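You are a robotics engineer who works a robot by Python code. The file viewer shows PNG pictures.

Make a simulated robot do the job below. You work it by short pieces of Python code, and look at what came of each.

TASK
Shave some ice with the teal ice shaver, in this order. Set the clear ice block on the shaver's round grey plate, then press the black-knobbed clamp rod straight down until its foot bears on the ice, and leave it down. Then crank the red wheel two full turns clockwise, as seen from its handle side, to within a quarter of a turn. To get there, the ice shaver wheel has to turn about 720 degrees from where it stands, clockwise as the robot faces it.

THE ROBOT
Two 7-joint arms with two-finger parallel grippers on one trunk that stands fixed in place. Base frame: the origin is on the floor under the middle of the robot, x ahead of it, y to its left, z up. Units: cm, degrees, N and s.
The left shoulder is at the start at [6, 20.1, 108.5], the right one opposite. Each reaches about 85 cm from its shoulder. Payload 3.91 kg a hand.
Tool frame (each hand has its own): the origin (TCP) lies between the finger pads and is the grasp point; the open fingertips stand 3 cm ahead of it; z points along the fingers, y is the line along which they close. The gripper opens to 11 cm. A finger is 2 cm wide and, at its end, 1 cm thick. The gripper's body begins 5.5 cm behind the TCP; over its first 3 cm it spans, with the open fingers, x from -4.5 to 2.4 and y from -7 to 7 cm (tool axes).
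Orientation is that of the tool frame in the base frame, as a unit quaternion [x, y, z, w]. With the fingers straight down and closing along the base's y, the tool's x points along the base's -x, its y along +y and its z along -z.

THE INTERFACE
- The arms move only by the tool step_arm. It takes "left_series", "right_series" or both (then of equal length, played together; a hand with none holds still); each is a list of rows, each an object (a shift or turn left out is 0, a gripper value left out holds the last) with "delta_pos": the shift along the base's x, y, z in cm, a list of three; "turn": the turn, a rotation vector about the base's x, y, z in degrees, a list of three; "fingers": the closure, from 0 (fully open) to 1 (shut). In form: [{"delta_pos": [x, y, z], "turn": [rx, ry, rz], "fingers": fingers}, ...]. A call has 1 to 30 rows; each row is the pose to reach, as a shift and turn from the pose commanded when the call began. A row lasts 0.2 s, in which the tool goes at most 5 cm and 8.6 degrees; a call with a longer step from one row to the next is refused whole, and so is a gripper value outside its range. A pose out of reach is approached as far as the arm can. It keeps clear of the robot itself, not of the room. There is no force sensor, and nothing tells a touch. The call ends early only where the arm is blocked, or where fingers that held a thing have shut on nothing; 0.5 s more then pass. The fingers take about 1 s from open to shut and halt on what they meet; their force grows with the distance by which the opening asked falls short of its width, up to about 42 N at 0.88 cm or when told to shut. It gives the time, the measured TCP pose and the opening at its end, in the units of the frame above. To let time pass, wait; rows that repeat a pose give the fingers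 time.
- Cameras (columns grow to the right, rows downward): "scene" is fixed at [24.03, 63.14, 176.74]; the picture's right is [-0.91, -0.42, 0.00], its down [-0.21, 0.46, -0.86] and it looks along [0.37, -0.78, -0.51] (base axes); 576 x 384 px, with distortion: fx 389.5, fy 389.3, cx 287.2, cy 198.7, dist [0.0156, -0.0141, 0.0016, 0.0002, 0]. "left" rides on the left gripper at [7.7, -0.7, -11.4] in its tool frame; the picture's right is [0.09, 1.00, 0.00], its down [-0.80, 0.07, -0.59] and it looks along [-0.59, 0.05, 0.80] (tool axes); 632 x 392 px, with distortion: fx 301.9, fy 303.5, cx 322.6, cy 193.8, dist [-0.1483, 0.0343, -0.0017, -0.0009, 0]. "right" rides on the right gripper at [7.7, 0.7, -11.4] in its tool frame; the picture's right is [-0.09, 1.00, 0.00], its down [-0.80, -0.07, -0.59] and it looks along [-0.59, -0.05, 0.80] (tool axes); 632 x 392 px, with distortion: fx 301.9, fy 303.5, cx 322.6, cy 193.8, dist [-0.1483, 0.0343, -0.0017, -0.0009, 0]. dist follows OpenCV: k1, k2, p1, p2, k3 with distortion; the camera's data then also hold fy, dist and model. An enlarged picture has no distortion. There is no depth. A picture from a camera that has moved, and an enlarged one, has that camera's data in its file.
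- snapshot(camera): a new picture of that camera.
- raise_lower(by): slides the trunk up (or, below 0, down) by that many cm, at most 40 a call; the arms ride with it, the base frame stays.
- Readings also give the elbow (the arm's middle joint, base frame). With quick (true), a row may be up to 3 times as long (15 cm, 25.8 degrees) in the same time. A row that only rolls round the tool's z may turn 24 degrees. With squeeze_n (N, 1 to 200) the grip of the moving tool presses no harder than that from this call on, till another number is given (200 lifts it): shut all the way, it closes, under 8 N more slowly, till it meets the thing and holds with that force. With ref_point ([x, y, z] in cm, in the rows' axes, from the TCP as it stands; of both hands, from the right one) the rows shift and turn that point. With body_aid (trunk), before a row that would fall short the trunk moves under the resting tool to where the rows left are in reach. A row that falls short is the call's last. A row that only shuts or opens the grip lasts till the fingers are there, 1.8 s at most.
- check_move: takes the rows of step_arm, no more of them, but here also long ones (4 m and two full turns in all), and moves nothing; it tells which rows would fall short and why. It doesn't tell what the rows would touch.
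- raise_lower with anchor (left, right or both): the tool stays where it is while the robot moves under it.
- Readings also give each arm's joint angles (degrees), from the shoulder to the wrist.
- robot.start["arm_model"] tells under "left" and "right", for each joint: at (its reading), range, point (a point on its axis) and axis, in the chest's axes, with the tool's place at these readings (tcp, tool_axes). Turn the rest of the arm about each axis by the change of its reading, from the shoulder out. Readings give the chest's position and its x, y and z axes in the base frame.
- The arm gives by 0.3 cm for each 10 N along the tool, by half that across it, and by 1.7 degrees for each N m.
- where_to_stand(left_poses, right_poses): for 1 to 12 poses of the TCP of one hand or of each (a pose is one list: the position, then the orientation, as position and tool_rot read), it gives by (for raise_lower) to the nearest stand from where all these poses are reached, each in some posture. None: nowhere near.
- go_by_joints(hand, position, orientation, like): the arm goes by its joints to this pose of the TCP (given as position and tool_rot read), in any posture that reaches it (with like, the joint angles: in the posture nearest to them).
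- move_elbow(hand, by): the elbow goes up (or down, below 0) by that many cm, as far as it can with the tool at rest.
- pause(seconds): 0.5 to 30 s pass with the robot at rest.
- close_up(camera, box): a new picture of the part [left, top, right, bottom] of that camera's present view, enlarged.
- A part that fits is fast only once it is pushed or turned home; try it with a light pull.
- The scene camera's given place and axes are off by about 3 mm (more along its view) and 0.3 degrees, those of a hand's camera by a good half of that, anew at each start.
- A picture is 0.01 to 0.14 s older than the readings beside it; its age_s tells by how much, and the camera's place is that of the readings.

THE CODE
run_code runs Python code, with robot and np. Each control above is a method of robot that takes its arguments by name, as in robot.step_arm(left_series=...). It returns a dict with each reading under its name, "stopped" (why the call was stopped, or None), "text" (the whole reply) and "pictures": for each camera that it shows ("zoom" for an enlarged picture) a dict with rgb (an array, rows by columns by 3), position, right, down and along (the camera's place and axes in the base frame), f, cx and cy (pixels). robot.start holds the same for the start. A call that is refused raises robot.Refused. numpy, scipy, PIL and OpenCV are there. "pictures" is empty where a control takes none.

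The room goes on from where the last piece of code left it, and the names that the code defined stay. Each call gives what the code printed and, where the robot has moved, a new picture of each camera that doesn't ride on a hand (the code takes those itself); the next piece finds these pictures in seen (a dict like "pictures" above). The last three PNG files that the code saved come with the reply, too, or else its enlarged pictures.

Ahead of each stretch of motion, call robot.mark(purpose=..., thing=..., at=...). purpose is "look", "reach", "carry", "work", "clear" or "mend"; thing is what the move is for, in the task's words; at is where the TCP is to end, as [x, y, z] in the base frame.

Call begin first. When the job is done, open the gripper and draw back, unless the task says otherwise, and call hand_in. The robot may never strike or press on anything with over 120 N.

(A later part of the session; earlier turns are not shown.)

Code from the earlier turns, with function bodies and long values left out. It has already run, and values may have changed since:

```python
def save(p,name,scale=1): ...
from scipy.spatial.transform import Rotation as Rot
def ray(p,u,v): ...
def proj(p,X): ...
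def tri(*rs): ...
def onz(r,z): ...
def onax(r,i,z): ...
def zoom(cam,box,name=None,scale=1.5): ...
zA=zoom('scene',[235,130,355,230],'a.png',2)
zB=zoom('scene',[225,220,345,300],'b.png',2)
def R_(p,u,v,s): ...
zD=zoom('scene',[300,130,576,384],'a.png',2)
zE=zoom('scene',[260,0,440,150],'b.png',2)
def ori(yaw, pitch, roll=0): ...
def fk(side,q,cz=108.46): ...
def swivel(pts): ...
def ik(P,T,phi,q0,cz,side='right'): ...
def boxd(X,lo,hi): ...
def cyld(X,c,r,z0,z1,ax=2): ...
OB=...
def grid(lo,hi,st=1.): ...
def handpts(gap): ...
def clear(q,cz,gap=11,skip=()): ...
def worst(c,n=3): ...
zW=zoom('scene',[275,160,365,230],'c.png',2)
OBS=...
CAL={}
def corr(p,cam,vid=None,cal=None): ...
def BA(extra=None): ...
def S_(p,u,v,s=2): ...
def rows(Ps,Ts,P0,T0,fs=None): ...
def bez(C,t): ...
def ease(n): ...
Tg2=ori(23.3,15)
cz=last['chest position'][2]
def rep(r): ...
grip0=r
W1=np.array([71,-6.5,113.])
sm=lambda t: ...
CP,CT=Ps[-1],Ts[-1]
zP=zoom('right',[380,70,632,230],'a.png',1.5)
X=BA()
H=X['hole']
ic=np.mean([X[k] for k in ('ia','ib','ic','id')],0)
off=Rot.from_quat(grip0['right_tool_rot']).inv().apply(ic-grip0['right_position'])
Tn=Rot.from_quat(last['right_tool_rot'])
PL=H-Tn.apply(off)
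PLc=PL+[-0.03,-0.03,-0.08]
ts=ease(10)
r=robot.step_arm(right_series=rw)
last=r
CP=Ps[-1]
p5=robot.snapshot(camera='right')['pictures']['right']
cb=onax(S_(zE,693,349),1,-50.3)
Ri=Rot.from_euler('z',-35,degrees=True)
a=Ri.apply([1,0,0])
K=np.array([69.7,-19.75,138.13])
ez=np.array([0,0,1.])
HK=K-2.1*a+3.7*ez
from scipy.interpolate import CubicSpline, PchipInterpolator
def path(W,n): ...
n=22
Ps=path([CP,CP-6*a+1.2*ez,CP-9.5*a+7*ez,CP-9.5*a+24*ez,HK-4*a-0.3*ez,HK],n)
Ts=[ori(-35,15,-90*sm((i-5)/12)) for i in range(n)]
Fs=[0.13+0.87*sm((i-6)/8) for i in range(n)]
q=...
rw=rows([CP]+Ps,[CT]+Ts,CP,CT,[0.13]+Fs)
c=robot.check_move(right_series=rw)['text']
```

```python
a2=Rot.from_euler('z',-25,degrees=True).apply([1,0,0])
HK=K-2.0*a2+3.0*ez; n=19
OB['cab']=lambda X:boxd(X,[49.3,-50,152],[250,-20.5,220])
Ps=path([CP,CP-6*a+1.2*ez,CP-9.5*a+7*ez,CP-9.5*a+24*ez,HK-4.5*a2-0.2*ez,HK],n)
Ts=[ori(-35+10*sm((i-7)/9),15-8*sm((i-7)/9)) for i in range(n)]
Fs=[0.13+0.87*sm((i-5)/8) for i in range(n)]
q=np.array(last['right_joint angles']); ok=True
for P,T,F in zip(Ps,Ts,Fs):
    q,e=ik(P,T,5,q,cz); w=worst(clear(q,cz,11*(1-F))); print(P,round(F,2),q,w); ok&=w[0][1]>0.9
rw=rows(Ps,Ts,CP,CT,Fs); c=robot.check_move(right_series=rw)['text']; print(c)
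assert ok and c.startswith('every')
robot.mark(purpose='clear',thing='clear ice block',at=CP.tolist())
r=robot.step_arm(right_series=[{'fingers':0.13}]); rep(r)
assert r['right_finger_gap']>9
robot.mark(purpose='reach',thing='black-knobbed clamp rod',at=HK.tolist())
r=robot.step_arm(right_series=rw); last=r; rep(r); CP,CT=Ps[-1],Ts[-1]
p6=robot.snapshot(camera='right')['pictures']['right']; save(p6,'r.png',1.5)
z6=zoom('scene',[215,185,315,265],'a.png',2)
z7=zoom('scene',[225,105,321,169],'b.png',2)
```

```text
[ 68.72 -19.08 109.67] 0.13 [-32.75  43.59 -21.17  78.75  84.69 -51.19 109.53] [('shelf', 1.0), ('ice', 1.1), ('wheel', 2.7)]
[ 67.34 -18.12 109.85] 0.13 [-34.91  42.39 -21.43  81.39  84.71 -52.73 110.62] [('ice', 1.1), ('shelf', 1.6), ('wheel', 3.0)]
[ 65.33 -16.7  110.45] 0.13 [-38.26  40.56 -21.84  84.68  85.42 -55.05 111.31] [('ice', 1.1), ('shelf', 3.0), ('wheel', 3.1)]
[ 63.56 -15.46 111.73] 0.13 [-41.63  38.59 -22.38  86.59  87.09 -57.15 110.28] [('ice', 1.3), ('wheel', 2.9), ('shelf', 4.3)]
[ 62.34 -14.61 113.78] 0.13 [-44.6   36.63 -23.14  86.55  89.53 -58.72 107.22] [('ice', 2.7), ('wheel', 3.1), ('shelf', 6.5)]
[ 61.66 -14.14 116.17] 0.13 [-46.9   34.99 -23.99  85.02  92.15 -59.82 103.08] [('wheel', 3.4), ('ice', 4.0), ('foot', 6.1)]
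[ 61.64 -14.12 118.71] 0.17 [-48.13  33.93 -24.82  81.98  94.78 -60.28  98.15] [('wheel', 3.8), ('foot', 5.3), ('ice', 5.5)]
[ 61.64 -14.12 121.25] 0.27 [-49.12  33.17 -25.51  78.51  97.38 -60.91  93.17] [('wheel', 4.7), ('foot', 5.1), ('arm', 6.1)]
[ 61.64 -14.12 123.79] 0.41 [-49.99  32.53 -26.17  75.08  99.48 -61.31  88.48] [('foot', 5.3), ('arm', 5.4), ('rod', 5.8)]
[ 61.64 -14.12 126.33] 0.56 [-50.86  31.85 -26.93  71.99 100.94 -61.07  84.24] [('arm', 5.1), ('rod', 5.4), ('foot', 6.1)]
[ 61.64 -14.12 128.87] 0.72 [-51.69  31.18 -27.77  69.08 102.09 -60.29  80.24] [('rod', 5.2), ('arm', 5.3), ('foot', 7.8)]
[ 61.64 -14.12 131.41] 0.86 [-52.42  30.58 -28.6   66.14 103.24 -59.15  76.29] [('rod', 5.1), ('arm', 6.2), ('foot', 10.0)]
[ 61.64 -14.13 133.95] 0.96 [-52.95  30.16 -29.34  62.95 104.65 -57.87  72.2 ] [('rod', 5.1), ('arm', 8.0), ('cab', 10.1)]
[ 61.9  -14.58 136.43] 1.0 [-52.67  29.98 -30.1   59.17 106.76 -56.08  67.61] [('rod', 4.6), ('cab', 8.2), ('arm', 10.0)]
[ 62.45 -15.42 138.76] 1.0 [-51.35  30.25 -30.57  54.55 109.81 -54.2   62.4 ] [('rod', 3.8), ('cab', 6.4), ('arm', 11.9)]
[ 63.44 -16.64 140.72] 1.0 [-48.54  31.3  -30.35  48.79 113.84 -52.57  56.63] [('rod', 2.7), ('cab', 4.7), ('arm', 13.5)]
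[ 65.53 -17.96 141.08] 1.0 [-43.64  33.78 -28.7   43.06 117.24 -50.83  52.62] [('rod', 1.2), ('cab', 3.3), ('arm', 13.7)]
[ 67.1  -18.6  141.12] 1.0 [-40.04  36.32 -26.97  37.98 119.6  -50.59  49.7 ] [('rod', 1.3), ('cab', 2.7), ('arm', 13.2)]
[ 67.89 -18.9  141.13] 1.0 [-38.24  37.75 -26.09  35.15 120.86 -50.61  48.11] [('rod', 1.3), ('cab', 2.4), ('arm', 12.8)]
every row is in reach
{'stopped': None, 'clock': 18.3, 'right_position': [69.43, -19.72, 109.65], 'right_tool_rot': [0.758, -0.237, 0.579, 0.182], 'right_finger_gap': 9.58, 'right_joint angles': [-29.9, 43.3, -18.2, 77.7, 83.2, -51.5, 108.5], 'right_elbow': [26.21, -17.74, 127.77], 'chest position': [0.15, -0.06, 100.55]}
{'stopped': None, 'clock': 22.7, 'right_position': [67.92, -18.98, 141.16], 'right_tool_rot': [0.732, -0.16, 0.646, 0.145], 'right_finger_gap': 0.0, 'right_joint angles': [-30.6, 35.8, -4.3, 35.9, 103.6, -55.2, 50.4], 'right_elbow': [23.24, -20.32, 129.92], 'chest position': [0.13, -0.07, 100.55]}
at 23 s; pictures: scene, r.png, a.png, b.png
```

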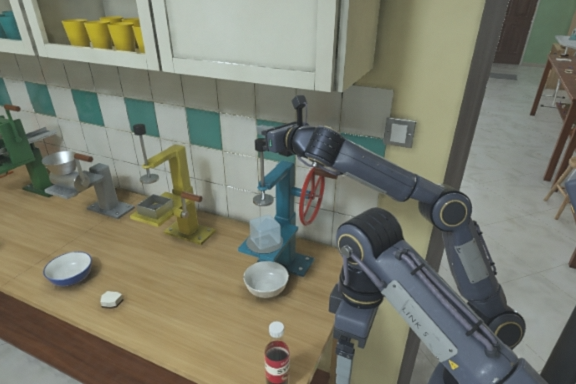

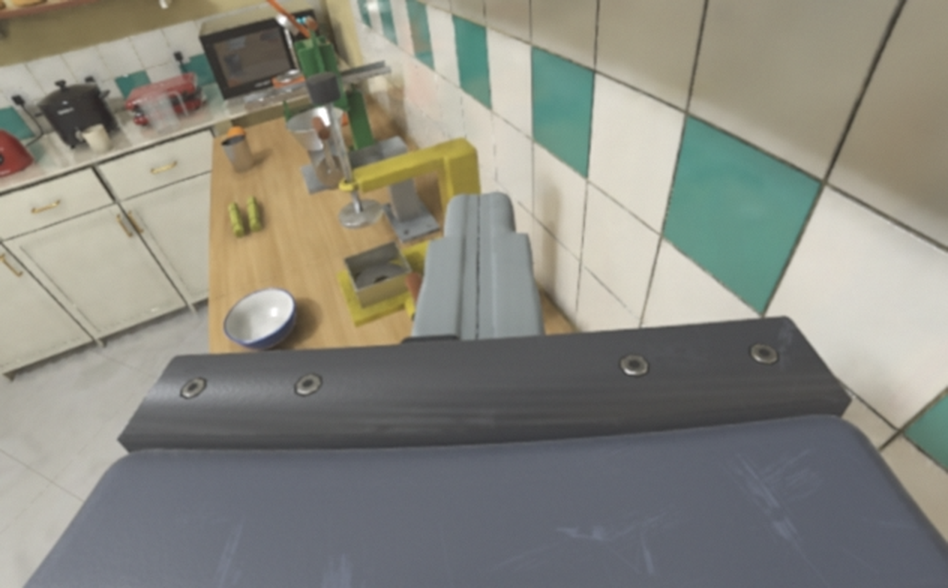

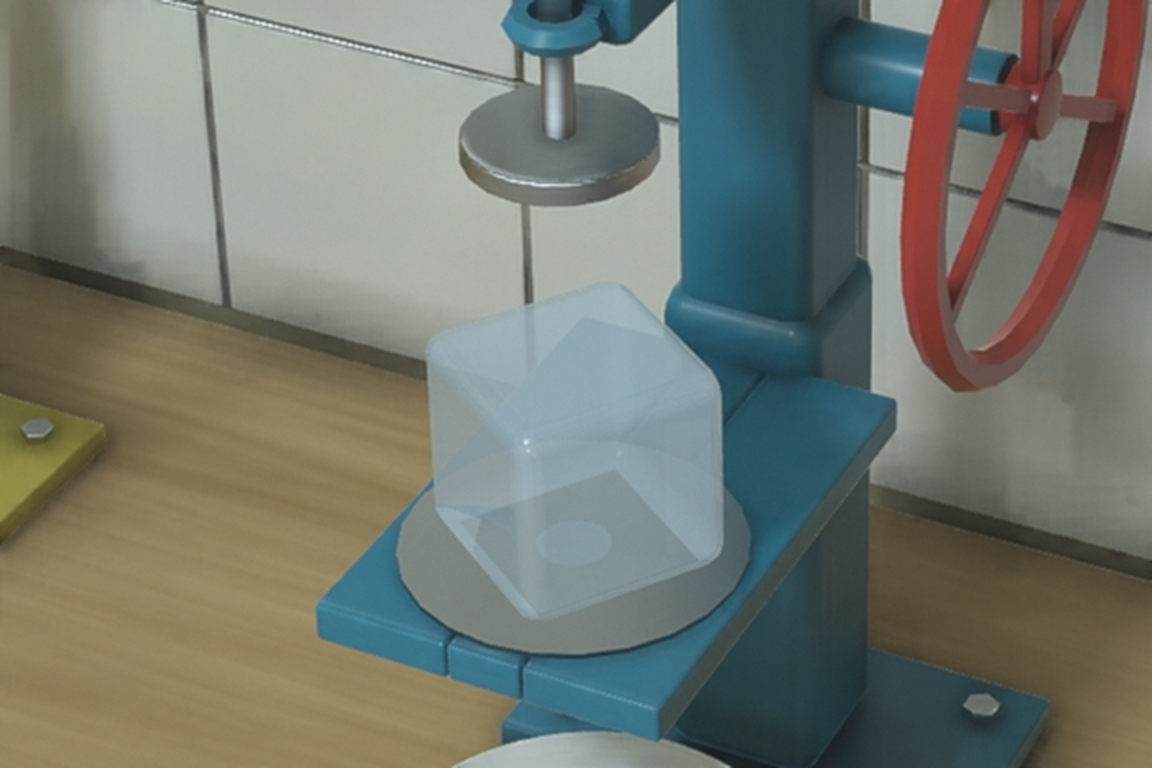

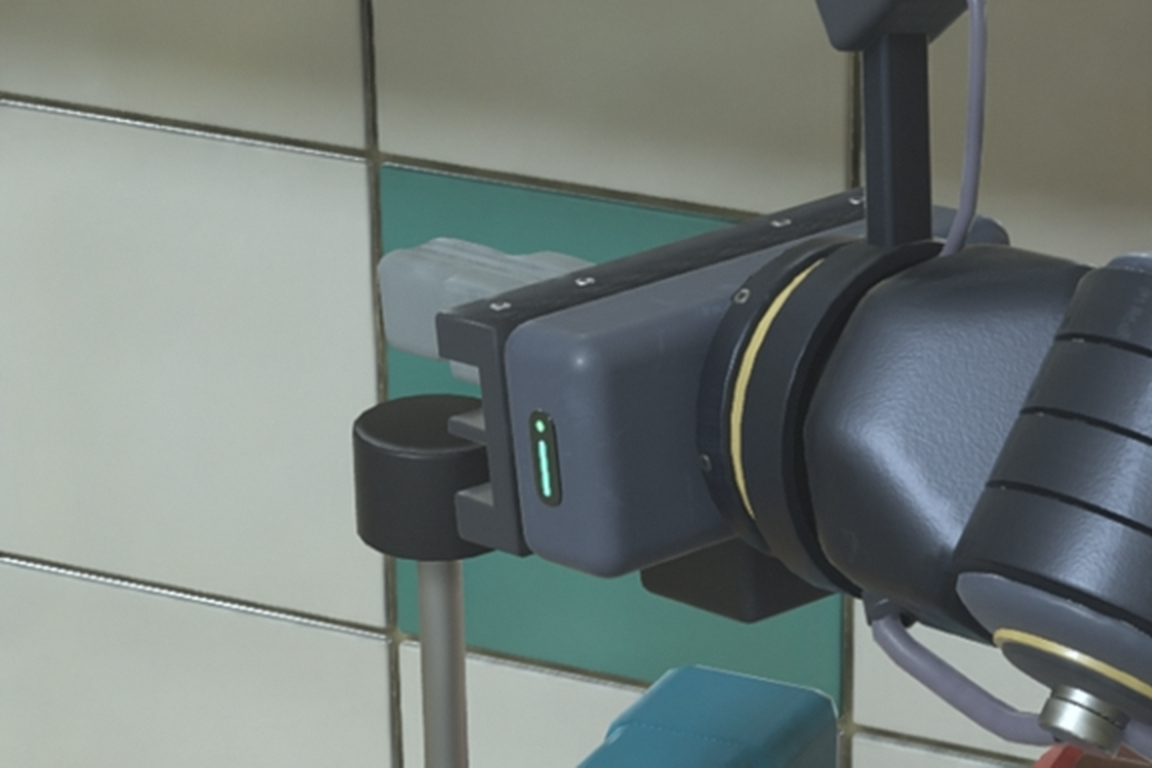

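```python
Tn=Rot.from_quat(last['right_tool_rot']); Pn=np.array(last['right_position'])
def PJ(p,Xs,s=2,cam='s',vid=None): return (proj(corr(p,cam,vid),Xs)+.5)*s-.5
print(PJ(z7,Tn.apply([[2.45,-4.7,-6.8],[2.45,4.7,-6.8],[.9,0,2.62],[-.9,-.8,2.62]])+Pn))
print('tip low',Tn.apply([-.9,0,2.62])+Pn)
B=np.array([onz(S_(z6,*uv),H[2]) for uv in [(460,521),(615,469),(703,557),(541,614)]]); print(B,B.mean(0))
# top far edge silhouettes -> ice height
c=B.mean(0)
for uv,nv in (((520,306),a),((672,327),np.array([a[1],-a[0],0]))):
    o,d=S_(z6,*uv); rr=0.75; dd=np.array([d@nv,d[2]]); dd/=np.linalg.norm(dd); nn=np.array([-dd[1],dd[0]])
    oo=np.array([(o-c)@nv,o[2]]); zc=(oo@nn-rr-nn[0]*(3.6-rr))/nn[1]; print('ice top',zc+rr)
# foot
fc=onax(S_(z6,559,136),1,H[1]); fr=100/2/z6['f']*((fc-z6['position'])@z6['along']); print('foot top',fc,fr)
v=z6['position']-fc; v[2]=0; v/=np.linalg.norm(v); print('foot bottom',onax(S_(z6,561,207),1,(fc+v*fr)[1]))
```

```text
[[491.64 308.72]
 [858.76 199.35]
 [409.69 258.81]
 [389.3  349.62]]
tip low [ 70.17 -20.04 139.94]
[[ 73.53 -19.17 105.58]
 [ 70.36 -23.75 105.58]
 [ 65.71 -20.73 105.58]
 [ 68.95 -16.06 105.58]] [ 69.64 -19.93 105.58]
ice top 112.70257101750587
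ice top 112.74153347876
foot top [ 69.74 -19.73 120.45] 2.9408604333868382
foot bottom [ 68.33 -17.15 119.8 ]
at 23 s; pictures: none, as the robot has not moved
```

```python
ds=[0.6,1.4,2.2,3.3,4.5,5.7,6.8,7.7,8.3,8.75,9.05,9.2]
robot.mark(purpose='work',thing='black-knobbed clamp rod',at=(CP-ds[-1]*ez).tolist())
r=robot.step_arm(right_series=[{'delta_pos':[0,0,-d]} for d in ds]); last=r; rep(r); CP=CP-ds[-1]*ez; print(CP)
print(np.degrees((Rot.from_quat(r['right_tool_rot'])*CT.inv()).as_rotvec()))
z8=zoom('scene',[215,185,315,265],'a.png',2)
z9=zoom('scene',[225,125,345,205],'b.png',2)
```

```text
{'stopped': None, 'clock': 25.3, 'right_position': [67.91, -18.99, 132.18], 'right_tool_rot': [0.73, -0.162, 0.648, 0.143], 'right_finger_gap': 0.0, 'right_joint angles': [-32.8, 30.3, -12.5, 61.0, 93.1, -47.6, 74.6], 'right_elbow': [20.01, -21.51, 130.92], 'chest position': [0.14, 0.11, 100.61]}
[ 67.89 -18.9  131.93]
[-0.01 -0.19  0.04]
at 25 s; pictures: scene, a.png, b.png
```

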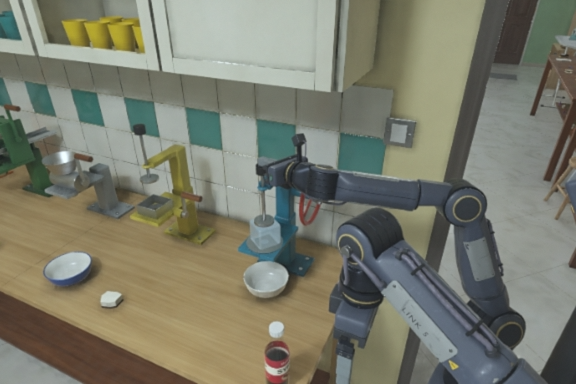

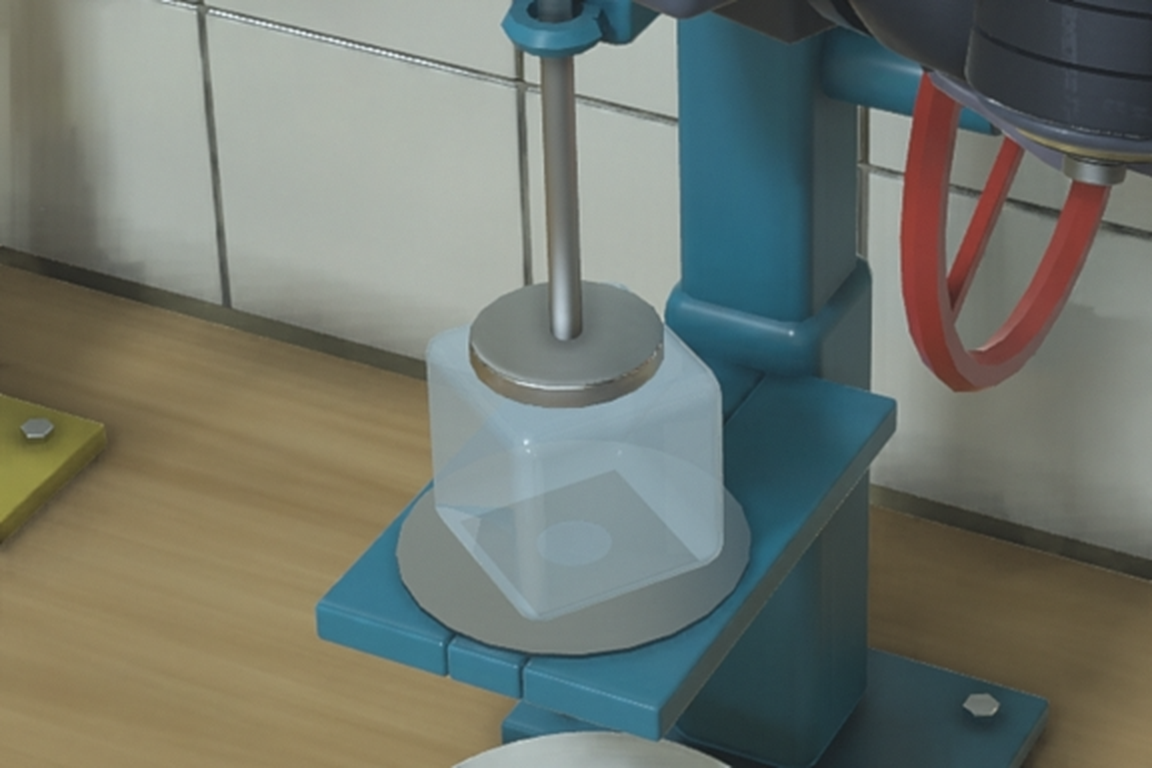

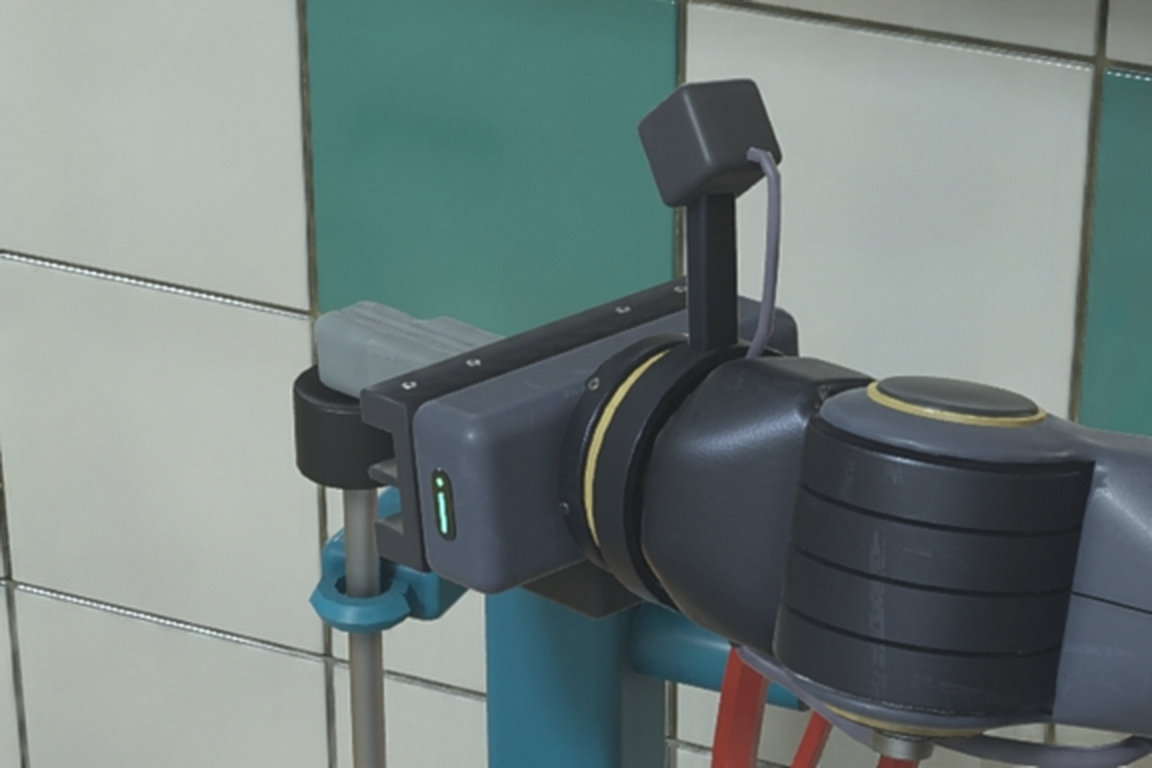

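```python
def edge_y(p,u0,u1,v0,v1):
    g=p['rgb'].astype(float)[v0//2:v1//2,u0//2:u1//2,2].mean(1); d=np.diff(g); i=np.argmax(d); w=np.clip(d[max(i-2,0):i+3],0,None)
    return (v0//2+(np.arange(max(i-2,0),max(i-2,0)+len(w))@w)/w.sum()+1)*2-.5
e0=edge_y(z6,552,570,198,220); e1=edge_y(z8,560,578,398,420); print(e0,e1)
print(onax(S_(z6,561,e0),1,(fc+v*fr)[1]),onax(S_(z8,568,e1),1,(fc+v*fr)[1]))
```

```text
206.03571428571428 407.45259259259257
[ 68.33 -17.15 119.83] [ 68.35 -17.15 112.76]
at 25 s; pictures: none, as the robot has not moved
```

```python
robot.mark(purpose='work',thing='black-knobbed clamp rod',at=(CP-.25*ez).tolist())
r=robot.step_arm(right_series=[{'delta_pos':[0,0,-.25]}]); last=r; rep(r); CP=CP-.25*ez; print(CP)
print(np.degrees((Rot.from_quat(r['right_tool_rot'])*CT.inv()).as_rotvec()))
z10=zoom('scene',[215,185,315,265],'a.png',1.5)
print(e1,edge_y(z10,560,578,398,420))
# wheel geometry from the scene
yc=(X['boltF'][1]+X['boltN'][1])/2
for yy in (yc,yc+.3):
    hub=onax(S_(zW,512,393),1,yy); print('hub face',hub,'axle root',onax(S_(zW,272,341),1,yy))
    for dx in (0,.3,.6): print(dx,'handle root',onax(S_(zW,523,123),0,hub[0]+dx))
print('handle end',onax(S_(zW,765,171),1,-33.5),'dia',80/2/zW['f']*((np.array([53.5,-33.5,125.5])-zW['position'])@zW['along']))
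```

```text
{'stopped': None, 'clock': 25.7, 'right_position': [67.9, -18.99, 132.16], 'right_tool_rot': [0.729, -0.162, 0.65, 0.143], 'right_finger_gap': 0.0, 'right_joint angles': [-32.8, 30.2, -12.6, 61.3, 92.7, -47.5, 75.1], 'right_elbow': [20.01, -21.51, 130.92], 'chest position': [0.12, 0.12, 100.61]}
[ 67.89 -18.9  131.68]
[-0.07 -0.43  0.05]
407.45259259259257 407.4477503628447
hub face [ 60.06 -34.84 115.95] axle root [ 67.5  -34.84 115.86]
0 handle root [ 60.06 -34.84 124.46]
0.3 handle root [ 60.36 -35.65 124.03]
0.6 handle root [ 60.66 -36.45 123.6 ]
hub face [ 59.95 -34.54 116.13] axle root [ 67.37 -34.54 116.05]
0 handle root [ 59.95 -34.54 124.62]
0.3 handle root [ 60.25 -35.35 124.19]
0.6 handle root [ 60.55 -36.16 123.76]
handle end [ 52.74 -33.5  125.2 ] dia 2.1011856547591177
at 26 s; pictures: scene, a.png
```

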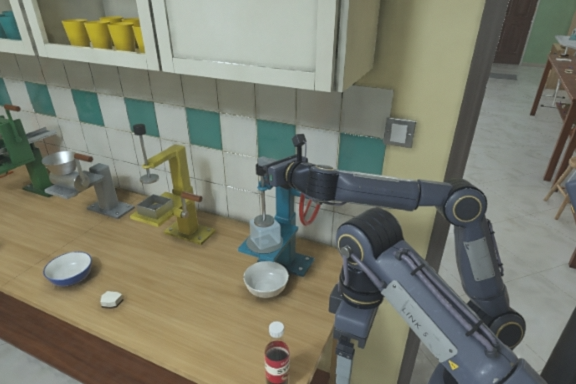

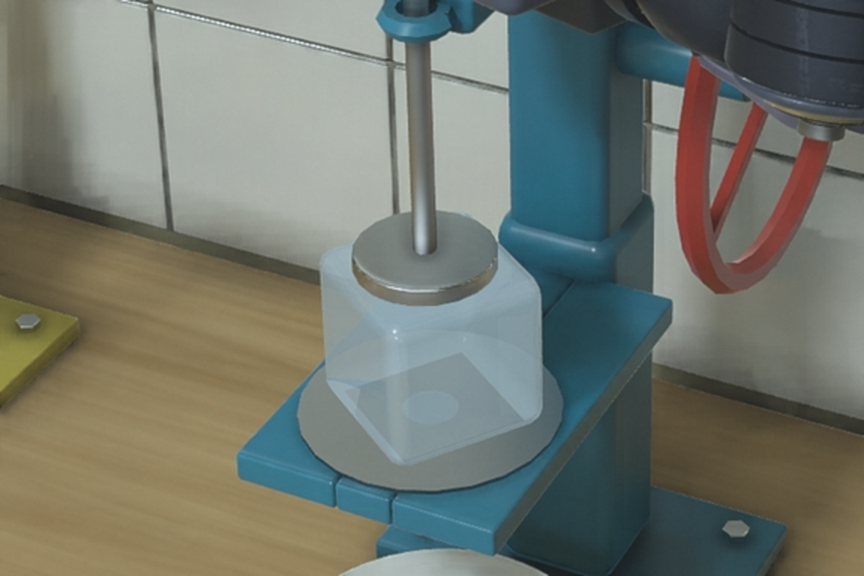

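```python
OB.update(foot=lambda X:cyld(X,[69.7,-19.75],3,112.7,113.5),rod=lambda X:cyld(X,[69.7,-19.75],1.7,113,131.05),
 wheel=lambda X:cyld(X,[-34.8,116],10.2,59.6,61.8,0),handle=lambda X:cyld(X,[-34.8,124.5],1.6,53.0,61,0))
Tc=ori(-20,0,-90); PH=np.array([47.5,-33.3,124.5]); n=15
Ps=path([CP,CP+[-1.0,0.2,1.6],[58,-19,132.5],[49,-25,127.5],PH],n)
Ts=[ori(-25+5*s_,7-7*s_,-90*s_) for s_ in sm((np.arange(n)-2)/12)]
Fs=[1-0.5*sm((i-3)/8) for i in range(n)]
q=np.array(last['right_joint angles']); ok=True
for i,(P,T,F) in enumerate(zip(Ps,Ts,Fs)):
    q,e=ik(P,T,15,q,cz); w=worst(clear(q,cz,11*(1-F))); print(P,round(F,2),q,w, round(np.degrees((T*(Ts[i-1] if i else CT).inv()).magnitude()),1))
rw=rows(Ps,Ts,CP,CT,Fs); c=robot.check_move(right_series=rw)['text']; print(c)
for th in range(0,360,45):
    P=np.array([55.5,-34.84-8.5*np.sin(np.radians(th)),115.95+8.5*np.cos(np.radians(th))]); q,e=ik(P,Tc,15,q,cz); print(th,q,worst(clear(q,cz,2,('handle',))))
```

```text
[ 67.57 -18.81 132.44] 1.0 [-33.86  30.41 -13.48  60.9   93.97 -48.    74.21] [('rod', 0.0), ('arm', 5.1), ('wheel', 7.4)] 0.0
[ 66.37 -18.71 133.27] 1.0 [-35.73  28.72 -14.48  62.18  94.56 -48.83  73.52] [('rod', 0.9), ('arm', 5.9), ('wheel', 8.2)] 0.0
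[ 63.89 -18.75 133.14] 1.0 [-39.54  24.73 -16.97  68.51  92.89 -49.77  76.28] [('rod', 1.3), ('arm', 5.9), ('cab', 8.5)] 0.0
[ 61.42 -18.83 132.93] 1.0 [-44.21  20.94 -20.32  74.55  91.33 -50.64  77.07] [('rod', 3.5), ('arm', 6.5), ('cab', 8.7)] 1.8
[ 58.96 -18.94 132.64] 0.98 [-50.33  17.3  -25.12  80.46  89.67 -51.35  74.72] [('rod', 5.8), ('arm', 7.8), ('cab', 9.0)] 4.9
[ 56.56 -19.25 132.15] 0.92 [-58.92  13.81 -32.7   86.49  87.78 -51.65  70.07] [('rod', 8.0), ('arm', 9.3), ('wheel', 9.6)] 7.5
[ 54.39 -20.07 131.29] 0.84 [-72.24  10.71 -46.06  92.78  85.43 -50.88  64.03] [('wheel', 9.2), ('rod', 9.9), ('arm', 10.8)] 9.4
[ 52.45 -21.21 130.25] 0.75 [-93.25   8.72 -67.99  98.86  82.71 -49.27  56.97] [('wheel', 8.9), ('handle', 9.9), ('rod', 11.7)] 10.6
[ 50.74 -22.61 129.11] 0.66 [-118.84    8.59  -95.43  104.55   79.51  -46.83   49.56] [('wheel', 8.1), ('handle', 8.6), ('rod', 13.4)] 11.2
[ 49.36 -24.28 127.93] 0.58 [-129.     13.69 -111.89  109.52   76.93  -39.47   44.28] [('handle', 7.3), ('wheel', 7.7), ('arm', 14.8)] 11.2
[ 48.53 -26.34 126.83] 0.52 [-129.     18.42 -119.42  113.39   70.65  -31.36   42.22] [('handle', 5.8), ('wheel', 7.6), ('column', 15.6)] 10.6
[ 47.96 -28.58 125.94] 0.5 [-129.     20.57 -125.72  116.14   60.2   -25.89   43.22] [('handle', 4.2), ('wheel', 8.1), ('column', 15.5)] 9.3
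[ 47.62 -30.92 125.18] 0.5 [-129.     21.08 -131.26  117.88   46.95  -22.56   47.64] [('handle', 3.2), ('wheel', 8.6), ('wall', 15.0)] 7.4
[ 47.51 -32.5  124.72] 0.5 [-129.     20.7  -134.67  118.54   37.03  -21.38   51.25] [('handle', 2.9), ('wheel', 8.9), ('wall', 13.9)] 4.9
[ 47.5 -33.3 124.5] 0.5 [-129.     20.34 -136.27  118.7    32.27  -21.04   53.46] [('handle', 2.7), ('wheel', 8.9), ('wall', 13.3)] 1.8
every row is in reach
0 [-85.03   8.14 -89.68 105.82  37.09 -25.36  43.38] [('wheel', 0.9), ('column', 7.8), ('arm', 9.5)]
45 [-65.1    6.86 -80.73 105.44  10.37 -23.2   67.87] [('wheel', 0.9), ('wall', 5.8), ('column', 8.4)]
90 [-18.04   7.97 -39.42 109.64  -2.98 -32.76  78.84] [('wheel', 0.9), ('wall', 3.3), ('column', 9.5)]
135 [ -0.07  13.28 -19.92 116.21   0.07 -45.47  75.53] [('wheel', 0.9), ('wall', 5.8), ('column', 8.4)]
180 [ -5.95  17.58 -17.07 121.39  11.08 -54.78  68.73] [('wheel', 0.9), ('shelf', 5.1), ('column', 7.8)]
225 [-20.83  16.97 -20.01 121.83  25.68 -55.69  59.48] [('wheel', 0.9), ('shelf', 5.2), ('column', 8.3)]
270 [-40.26  12.24 -32.25 117.22  38.51 -48.82  47.21] [('wheel', 0.9), ('ice', 8.3), ('column', 9.1)]
315 [-69.29   8.66 -63.7  110.6   44.96 -37.24  38.  ] [('wheel', 0.9), ('column', 8.3), ('arm', 9.3)]
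at 26 s; pictures: scene
```

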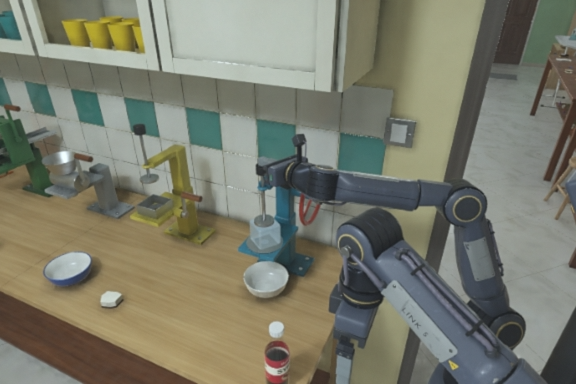

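```python
n=17; PH=np.array([48.2,-33.5,124.5])
Ps=path([CP,CP+[-1.0,0.2,1.7],[58,-19.3,132.7],[50,-25,127.5],PH],n)
w_=np.r_[0,0,.3,.65,np.ones(11),.65,.3]; ss=np.cumsum(w_)/w_.sum()
Ts=[ori(-25+5*s_,7-7*s_,-90*s_) for s_ in ss]
Fs=[1-0.5*sm((i-4)/8) for i in range(n)]
q=np.array(last['right_joint angles']); m=[]
for P,T,F in zip(Ps,Ts,Fs):
    q,e=ik(P,T,20,q,cz); m.append(worst(clear(q,cz,11*(1-F)),1)[0])
print(m)
rw=rows(Ps,Ts,CP,CT,Fs); c=robot.check_move(right_series=rw)['text']; print(c)
circ=[np.array([55.5,-34.84-8.5*np.sin(t),115.95+8.5*np.cos(t)]) for t in np.radians(np.arange(0,721,36))]
c2=robot.check_move(right_series=rw[::2]+rows(circ,[Tc]*len(circ),CP,CT))['text']; print(c2)
assert c.startswith('every') and c2.startswith('every') and min(x[1] for x in m[1:])>0.7
robot.mark(purpose='reach',thing='red wheel handle',at=[55.5,-34.8,124.5])
r=robot.step_arm(right_series=rw); last=r; rep(r); CP,CT=Ps[-1],Ts[-1]
p7=robot.snapshot(camera='right')['pictures']['right']; save(p7,'r.png',1.5)
z11=zoom('scene',[215,185,315,265]); print(e1,edge_y(z11,560,578,398,420))
z12=zoom('scene',[275,145,395,230],'b.png',2)
```

```text
[('rod', -0.1), ('rod', 1.0), ('rod', 0.9), ('rod', 2.4), ('rod', 4.4), ('rod', 6.4), ('rod', 8.1), ('wheel', 9.3), ('wheel', 8.3), ('wheel', 7.4), ('wheel', 6.9), ('handle', 6.0), ('handle', 4.7), ('handle', 3.3), ('handle', 2.5), ('handle', 2.3), ('handle', 2.2)]
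every row is in reach
every row is in reach
{'stopped': None, 'clock': 30.3, 'right_position': [48.19, -33.44, 124.57], 'right_tool_rot': [0.581, 0.405, 0.406, 0.578], 'right_finger_gap': 5.63, 'right_joint angles': [-34.7, -13.5, -23.5, 117.5, 52.6, -38.6, 15.6], 'right_elbow': [-0.4, -35.51, 129.79], 'chest position': [0.14, -0.1, 100.49]}
407.45259259259257 407.4618208516887
at 30 s; pictures: scene, r.png, b.png
```

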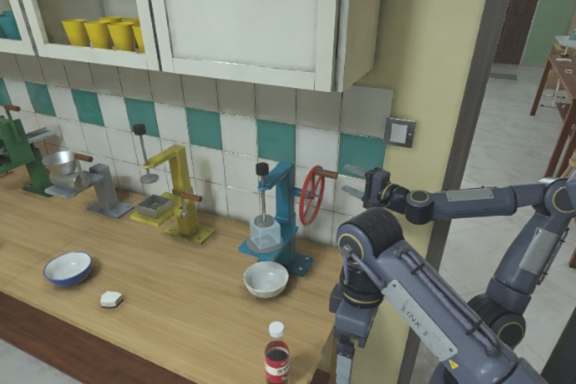

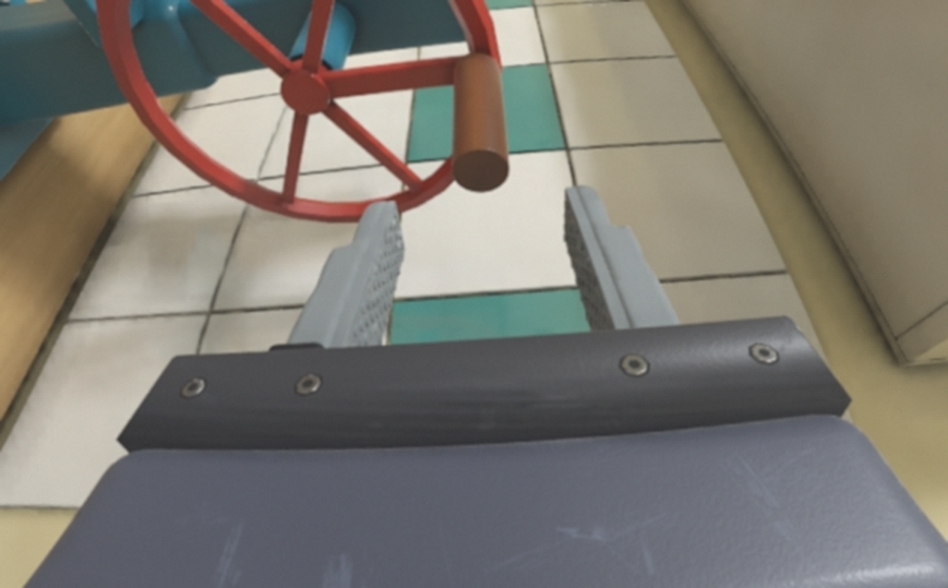

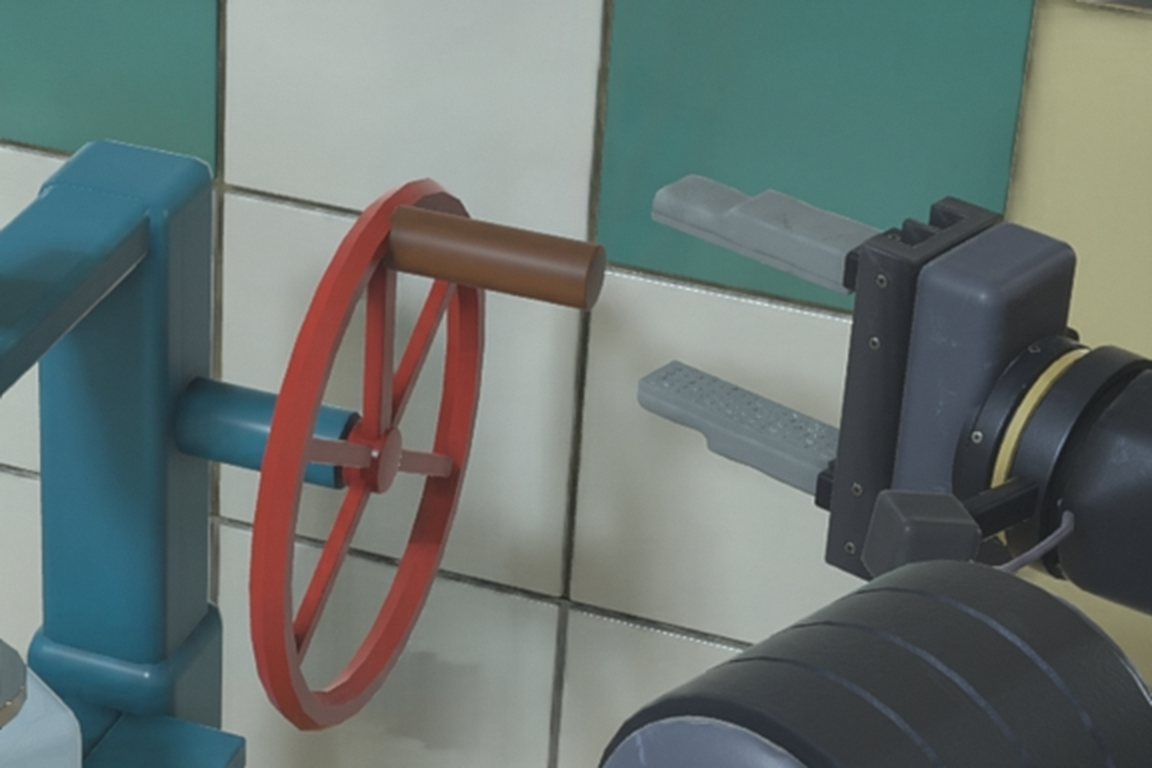

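```python
zH=zoom('right',[170,20,360,140],'a.png',1.5)
print('door frame',[onax(S_(zD,*uv),1,-49.8) for uv in [(722,115),(772,115),(575,765),(615,765)]])
print(swivel(fk('right',last['right_joint angles'],cz)[2]))
```

```text
door frame [array([ 24.95, -49.8 , 126.16]), array([ 20.61, -49.8 , 127.05]), array([ 24.67, -49.8 ,  24.81]), array([ 19.66, -49.8 ,  27.93])]
36.99379986568907
at 30 s; pictures: a.png
```

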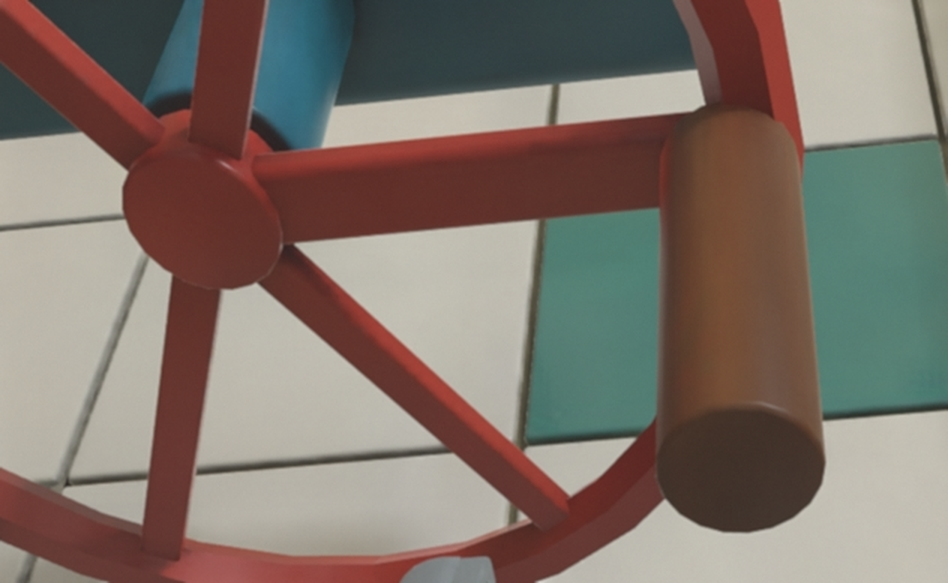

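```python
OBS['hub']=[('s',0,zW,513,394,2),('r',3,zH,202,220,1.5)]
OBS['hend']=[('s',0,zW,765,171,2),('r',3,zH,741,467,1.5)]
for k,a_,b_ in (('t1',(881,281),(764,354)),('t2',(874,343),(634,365)),('t3',(857,490),(308,384)),('t4',(850,548),(194,387))):
    OBS[k]=[('s',0,z12,*a_,2),('r',3,p7,*b_,1.5)]
X=BA(lambda X:[(X['hub'][1]-(X['boltF'][1]+X['boltN'][1])/2)/0.4])
for k in ('boltF','boltN','hole','hub','hend'): print(k,X[k])
Tn=Rot.from_quat(last['right_tool_rot']); print([Tn.inv().apply(X[k]-last['right_position']) for k in('t1','t4')])
print('root',tri(S_(zW,523,123),R_(corr(zH,'r',3),733,172,1.5)))
d=X['hend']-X['hub']; print('radius',np.hypot(d[1],d[2]),'angle',np.degrees(np.arctan2(-d[1],d[2])))
# elbow forecast by least-motion IK
def mn(q,P,T):
    q=q.copy()
    for _ in range(6):
        def g(q): p,t,_=fk('right',q,cz); return np.r_[p-P,20*(t*T.inv()).as_rotvec()]
        f0=g(q); J=np.stack([(g(q+np.eye(7)[i]*.01)-f0)/.01 for i in range(7)],1); q-=np.linalg.pinv(J)@f0
    return q
q=np.array(last['right_joint angles'])
for t in np.linspace(0,1,5): q=mn(q,CP+(circ[0]-CP)*t,Tc)
for P in circ: q=mn(q,P,Tc); print(P,q,fk('right',q,cz)[2][3],worst(clear(q,cz,2,('handle','wheel')),1))
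```

```text
cost 11.852495163130445 max 1.2587254075394612
boltF [ 62.8  -37.62  87.97]
boltN [ 62.82 -31.62  87.98]
hole [ 69.73 -19.66 105.48]
hub [ 59.82 -34.12 116.14]
hend [ 53.01 -34.1  124.6 ]
[array([ 2.39,  4.55, -6.66]), array([ 2.3 , -4.68, -6.56])]
root (array([ 59.86, -34.21, 124.61]), [0.02, 0.02])
radius 8.46085861135676 angle -0.12971836471458198
[ 55.5  -34.84 124.45] [-33.12   0.61 -31.25 105.83  43.46 -30.83  29.72] [  6.31 -31.71 132.39] [('column', 7.8)]
[ 55.5  -39.84 122.83] [-27.79   1.08 -36.1  105.12  25.83 -24.95  46.75] [  6.57 -31.62 132.42] [('wall', 6.8)]
[ 55.5  -42.92 118.58] [-21.94   5.17 -40.11 107.51   2.58 -28.16  71.99] [  8.84 -30.78 132.59] [('wall', 3.7)]
[ 55.5  -42.92 113.32] [-17.28  11.23 -40.61 112.18  -4.85 -38.03  82.58] [ 12.3  -29.84 132.39] [('wall', 3.7)]
[ 55.5  -39.84 109.07] [-17.87  17.12 -39.74 117.48  -0.55 -47.74  82.4 ] [ 15.48 -28.52 131.97] [('wall', 6.8)]
[ 55.5  -34.84 107.45] [-23.57  20.61 -38.01 121.39   9.39 -53.53  77.25] [ 16.92 -26.68 131.92] [('shelf', 5.1)]
[ 55.5  -29.84 109.07] [-32.42  20.09 -36.61 122.19  21.64 -54.01  68.26] [ 15.81 -25.34 132.53] [('shelf', 5.0)]
[ 55.5  -26.76 113.32] [-41.02  15.8  -36.47 119.52  33.38 -50.58  55.51] [ 12.95 -25.79 133.2 ] [('shelf', 7.1)]
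[ 55.5  -26.76 118.58] [-46.24   9.69 -37.3  114.59  42.33 -45.35  41.45] [  9.94 -27.87 133.28] [('column', 9.0)]
[ 55.5  -29.84 122.83] [-46.84   4.02 -38.82 109.39  46.7  -38.71  30.83] [  7.63 -30.24 132.84] [('column', 8.0)]
[ 55.5  -34.84 124.45] [-43.5    0.7  -41.76 105.82  43.37 -30.72  29.95] [  6.31 -31.63 132.42] [('column', 7.8)]
[ 55.5  -39.84 122.83] [-38.04   1.26 -46.58 105.12  25.45 -24.82  47.4 ] [  6.6  -31.46 132.48] [('wall', 6.8)]
[ 55.5  -42.92 118.58] [-31.23   6.09 -50.41 107.51   0.88 -28.12  74.96] [  9.08 -30.08 132.78] [('wall', 3.7)]
[ 55.5  -42.92 113.32] [-25.08  12.88 -50.   112.17  -6.54 -38.28  86.62] [ 12.84 -28.61 132.62] [('wall', 3.7)]
[ 55.5  -39.84 109.07] [-25.12  19.33 -48.85 117.48  -1.88 -47.82  87.03] [ 16.14 -26.78 132.16] [('wall', 6.8)]
[ 55.5  -34.84 107.45] [-31.01  23.18 -47.41 121.38   8.3  -52.9   82.29] [ 17.41 -24.52 132.11] [('shelf', 5.1)]
[ 55.5  -29.84 109.07] [-40.75  22.83 -47.03 122.19  20.6  -52.42  73.42] [ 15.94 -22.95 132.77] [('shelf', 5.0)]
[ 55.5  -26.76 113.32] [-50.97  18.5  -48.68 119.52  32.41 -48.24  60.28] [ 12.77 -23.47 133.54] [('shelf', 7.1)]
[ 55.5  -26.76 118.58] [-58.3   11.91 -51.47 114.59  41.62 -43.06  45.1 ] [  9.68 -26.07 133.68] [('column', 9.0)]
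[ 55.5  -29.84 122.83] [-60.72   5.2  -53.94 109.39  46.26 -37.45  32.78] [  7.51 -29.34 133.11] [('column', 8.0)]
[ 55.5  -34.84 124.45] [-58.06   0.95 -56.58 105.82  43.18 -30.49  30.44] [  6.31 -31.45 132.48] [('column', 7.8)]
at 30 s; pictures: none, as the robot has not moved
```

```python
yc,zc,rad=-34.15,116.1,8.46
def cp(th): t=np.radians(th); return np.array([55.4,yc-rad*np.sin(t),zc+rad*np.cos(t)])
Ps=[CP+(cp(0)-CP)*t for t in ease(5)]
robot.mark(purpose='reach',thing='red wheel handle',at=cp(0).tolist())
r=robot.step_arm(right_series=rows(Ps+[Ps[-1]],[Tc]*6,CP,CT,[None]*5+[1]),squeeze_n=20); last=r; rep(r); CP,CT=cp(0),Tc
print(np.array(r['right_position'])-CP)
p8=robot.snapshot(camera='right')['pictures']['right']; save(p8,'r.png',1.5)
z13=zoom('scene',[275,145,395,230],'b.png',1.5)
```

```text
{'stopped': None, 'clock': 34.7, 'right_position': [55.37, -34.17, 124.58], 'right_tool_rot': [0.579, 0.406, 0.406, 0.579], 'right_finger_gap': 2.2, 'right_joint angles': [-32.3, 0.4, -29.2, 106.1, 44.8, -31.7, 28.3], 'right_elbow': [6.08, -31.59, 132.01], 'chest position': [0.17, -0.11, 100.5]}
[-0.03 -0.02  0.02]
at 35 s; pictures: scene, r.png, b.png
```

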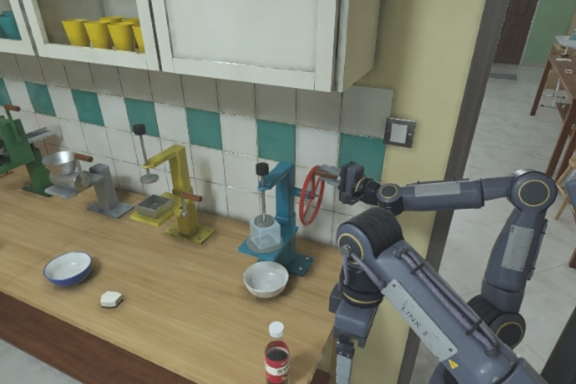

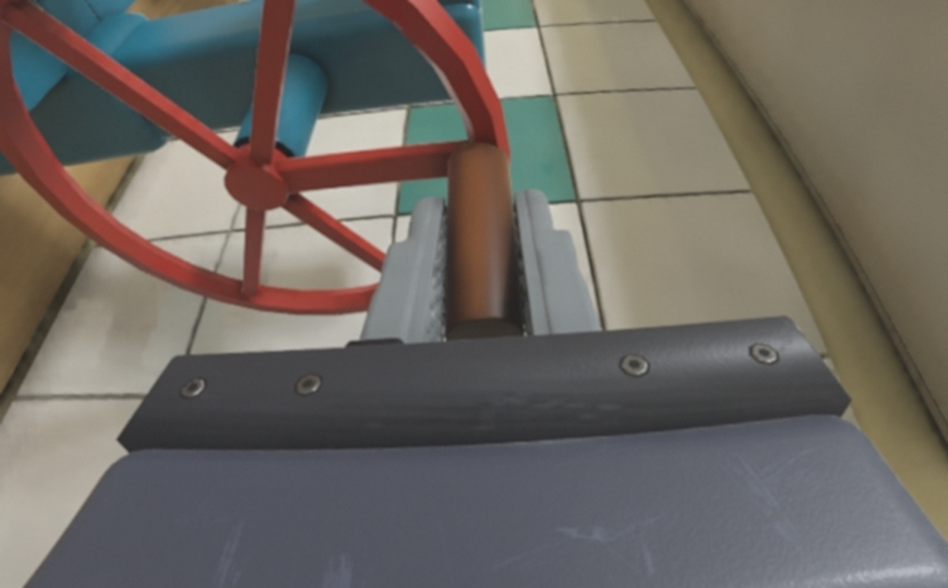

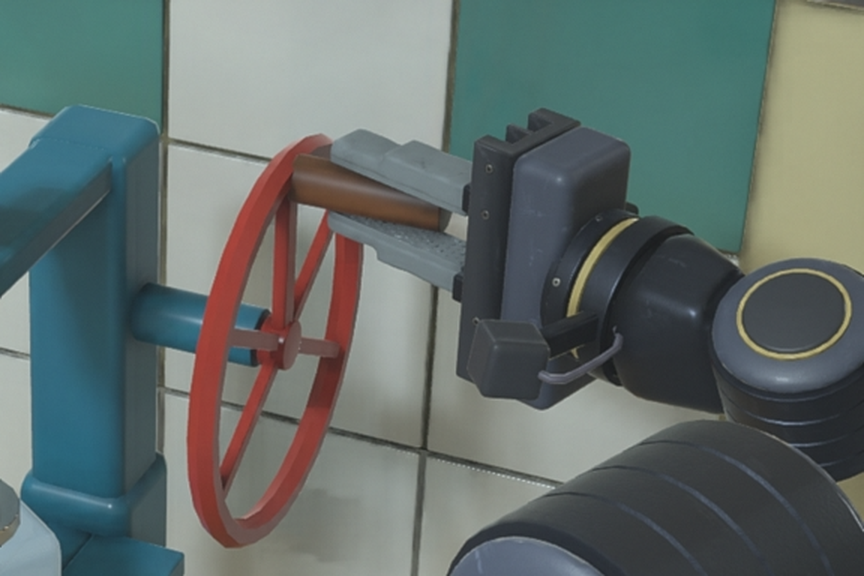

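```python
def crank(t0,t1,n):
    global CP,last
    w=np.r_[.4,.75,np.ones(n-4),.75,.4]; th=t0+(t1-t0)*np.cumsum(w)/w.sum()
    rw=rows([cp(t) for t in th],[Tc]*n,CP,Tc); c=robot.check_move(right_series=rw)['text']; assert c.startswith('every'),c
    robot.mark(purpose='work',thing='red wheel',at=cp(t1).tolist())
    r=robot.step_arm(right_series=rw); last=r; rep(r); CP=cp(t1)
    print('err',np.array(r['right_position'])-CP,np.degrees((Rot.from_quat(r['right_tool_rot'])*Tc.inv()).as_rotvec()))
    p=robot.snapshot(camera='right')['pictures']['right']; save(p,'r.png',1.5)
    z=zoom('scene',[235,150,395,265],'b.png',1.8); return p,z
p9,z14=crank(0,150,13)
```

```text
{'stopped': None, 'clock': 37.6, 'right_position': [55.35, -39.05, 109.14], 'right_tool_rot': [0.582, 0.403, 0.405, 0.579], 'right_finger_gap': 2.15, 'right_joint angles': [-17.6, 16.1, -37.3, 118.4, 2.3, -48.0, 79.3], 'right_elbow': [14.96, -28.68, 132.04], 'chest position': [0.14, -0.15, 100.53]}
err [-0.05 -0.67  0.37] [ 0.29  0.01 -0.33]
at 38 s; pictures: scene, r.png, b.png
```

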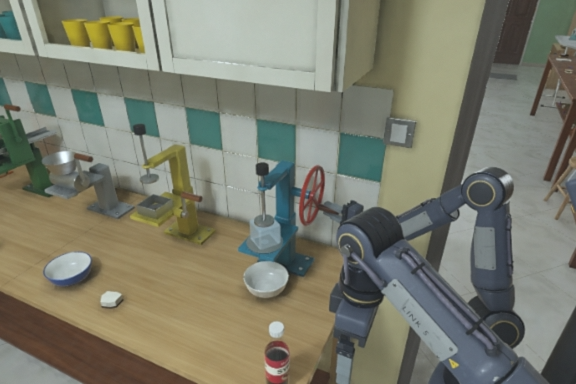

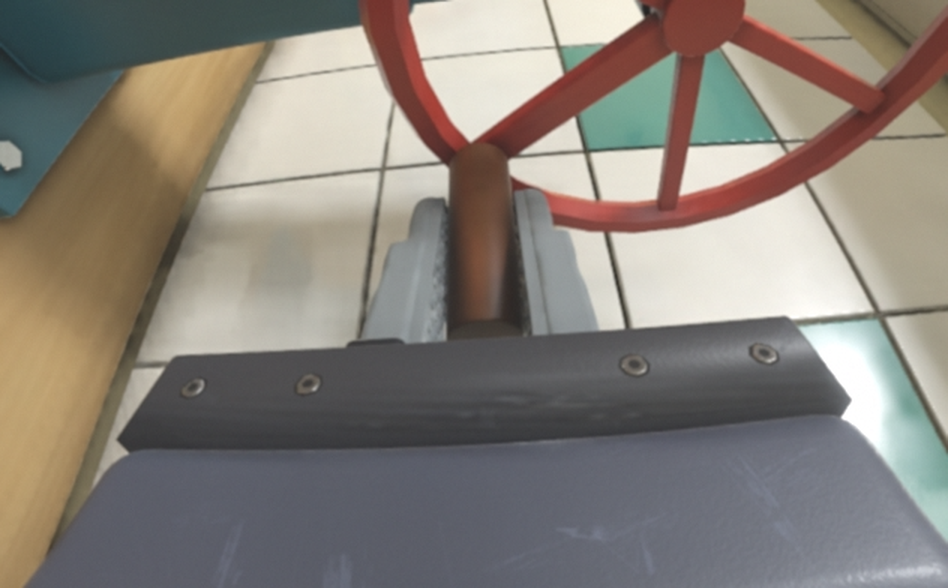

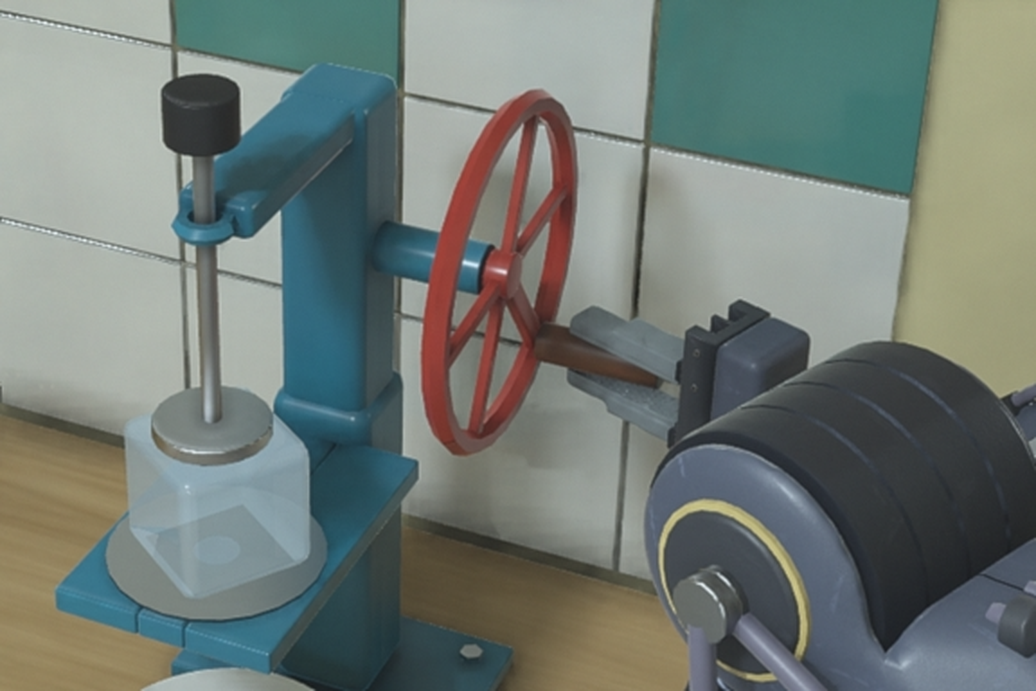

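```python
print(p9['position']-CP-(p8['position']-cp(0)))
r=robot.snapshot(camera='right'); print(r['text']); print(r['pictures']['right']['position']-CP-(p8['position']-cp(0)))
```

```text
[ 0.04 -0.4   0.52]
taken
[ 0.04 -0.4   0.52]
at 38 s; pictures: none, as the robot has not moved
```

```python
robot.mark(purpose='work',thing='red wheel',at=cp(155).tolist())
r=robot.step_arm(right_series=rows([cp(152.5),cp(155)],[Tc]*2,CP,Tc)); last=r; rep(r); CP=cp(155)
def pol(P): return np.degrees(np.arctan2(-(P[1]-yc),P[2]-zc))%360,np.hypot(P[1]-yc,P[2]-zc)
print('err',np.array(r['right_position'])-CP,pol(r['right_position']),np.degrees((Rot.from_quat(r['right_tool_rot'])*Tc.inv()).as_rotvec()))
p=robot.snapshot(camera='right')['pictures']['right']; save(p,'r.png',1.5); print(p['position']-CP-(p8['position']-cp(0)))
```

```text
{'stopped': None, 'clock': 38.3, 'right_position': [55.42, -38.41, 108.88], 'right_tool_rot': [0.584, 0.402, 0.405, 0.577], 'right_finger_gap': 2.14, 'right_joint angles': [-18.0, 16.7, -36.9, 118.9, 3.3, -48.8, 79.0], 'right_elbow': [15.18, -28.59, 131.71], 'chest position': [-0.0, -0.05, 100.48]}
err [ 0.02 -0.68  0.45] (np.float64(149.45821784784445), np.float64(8.383078193599292)) [ 0.6   0.13 -0.39]
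[-0.1  -0.51  0.51]
at 38 s; pictures: scene, r.png
```

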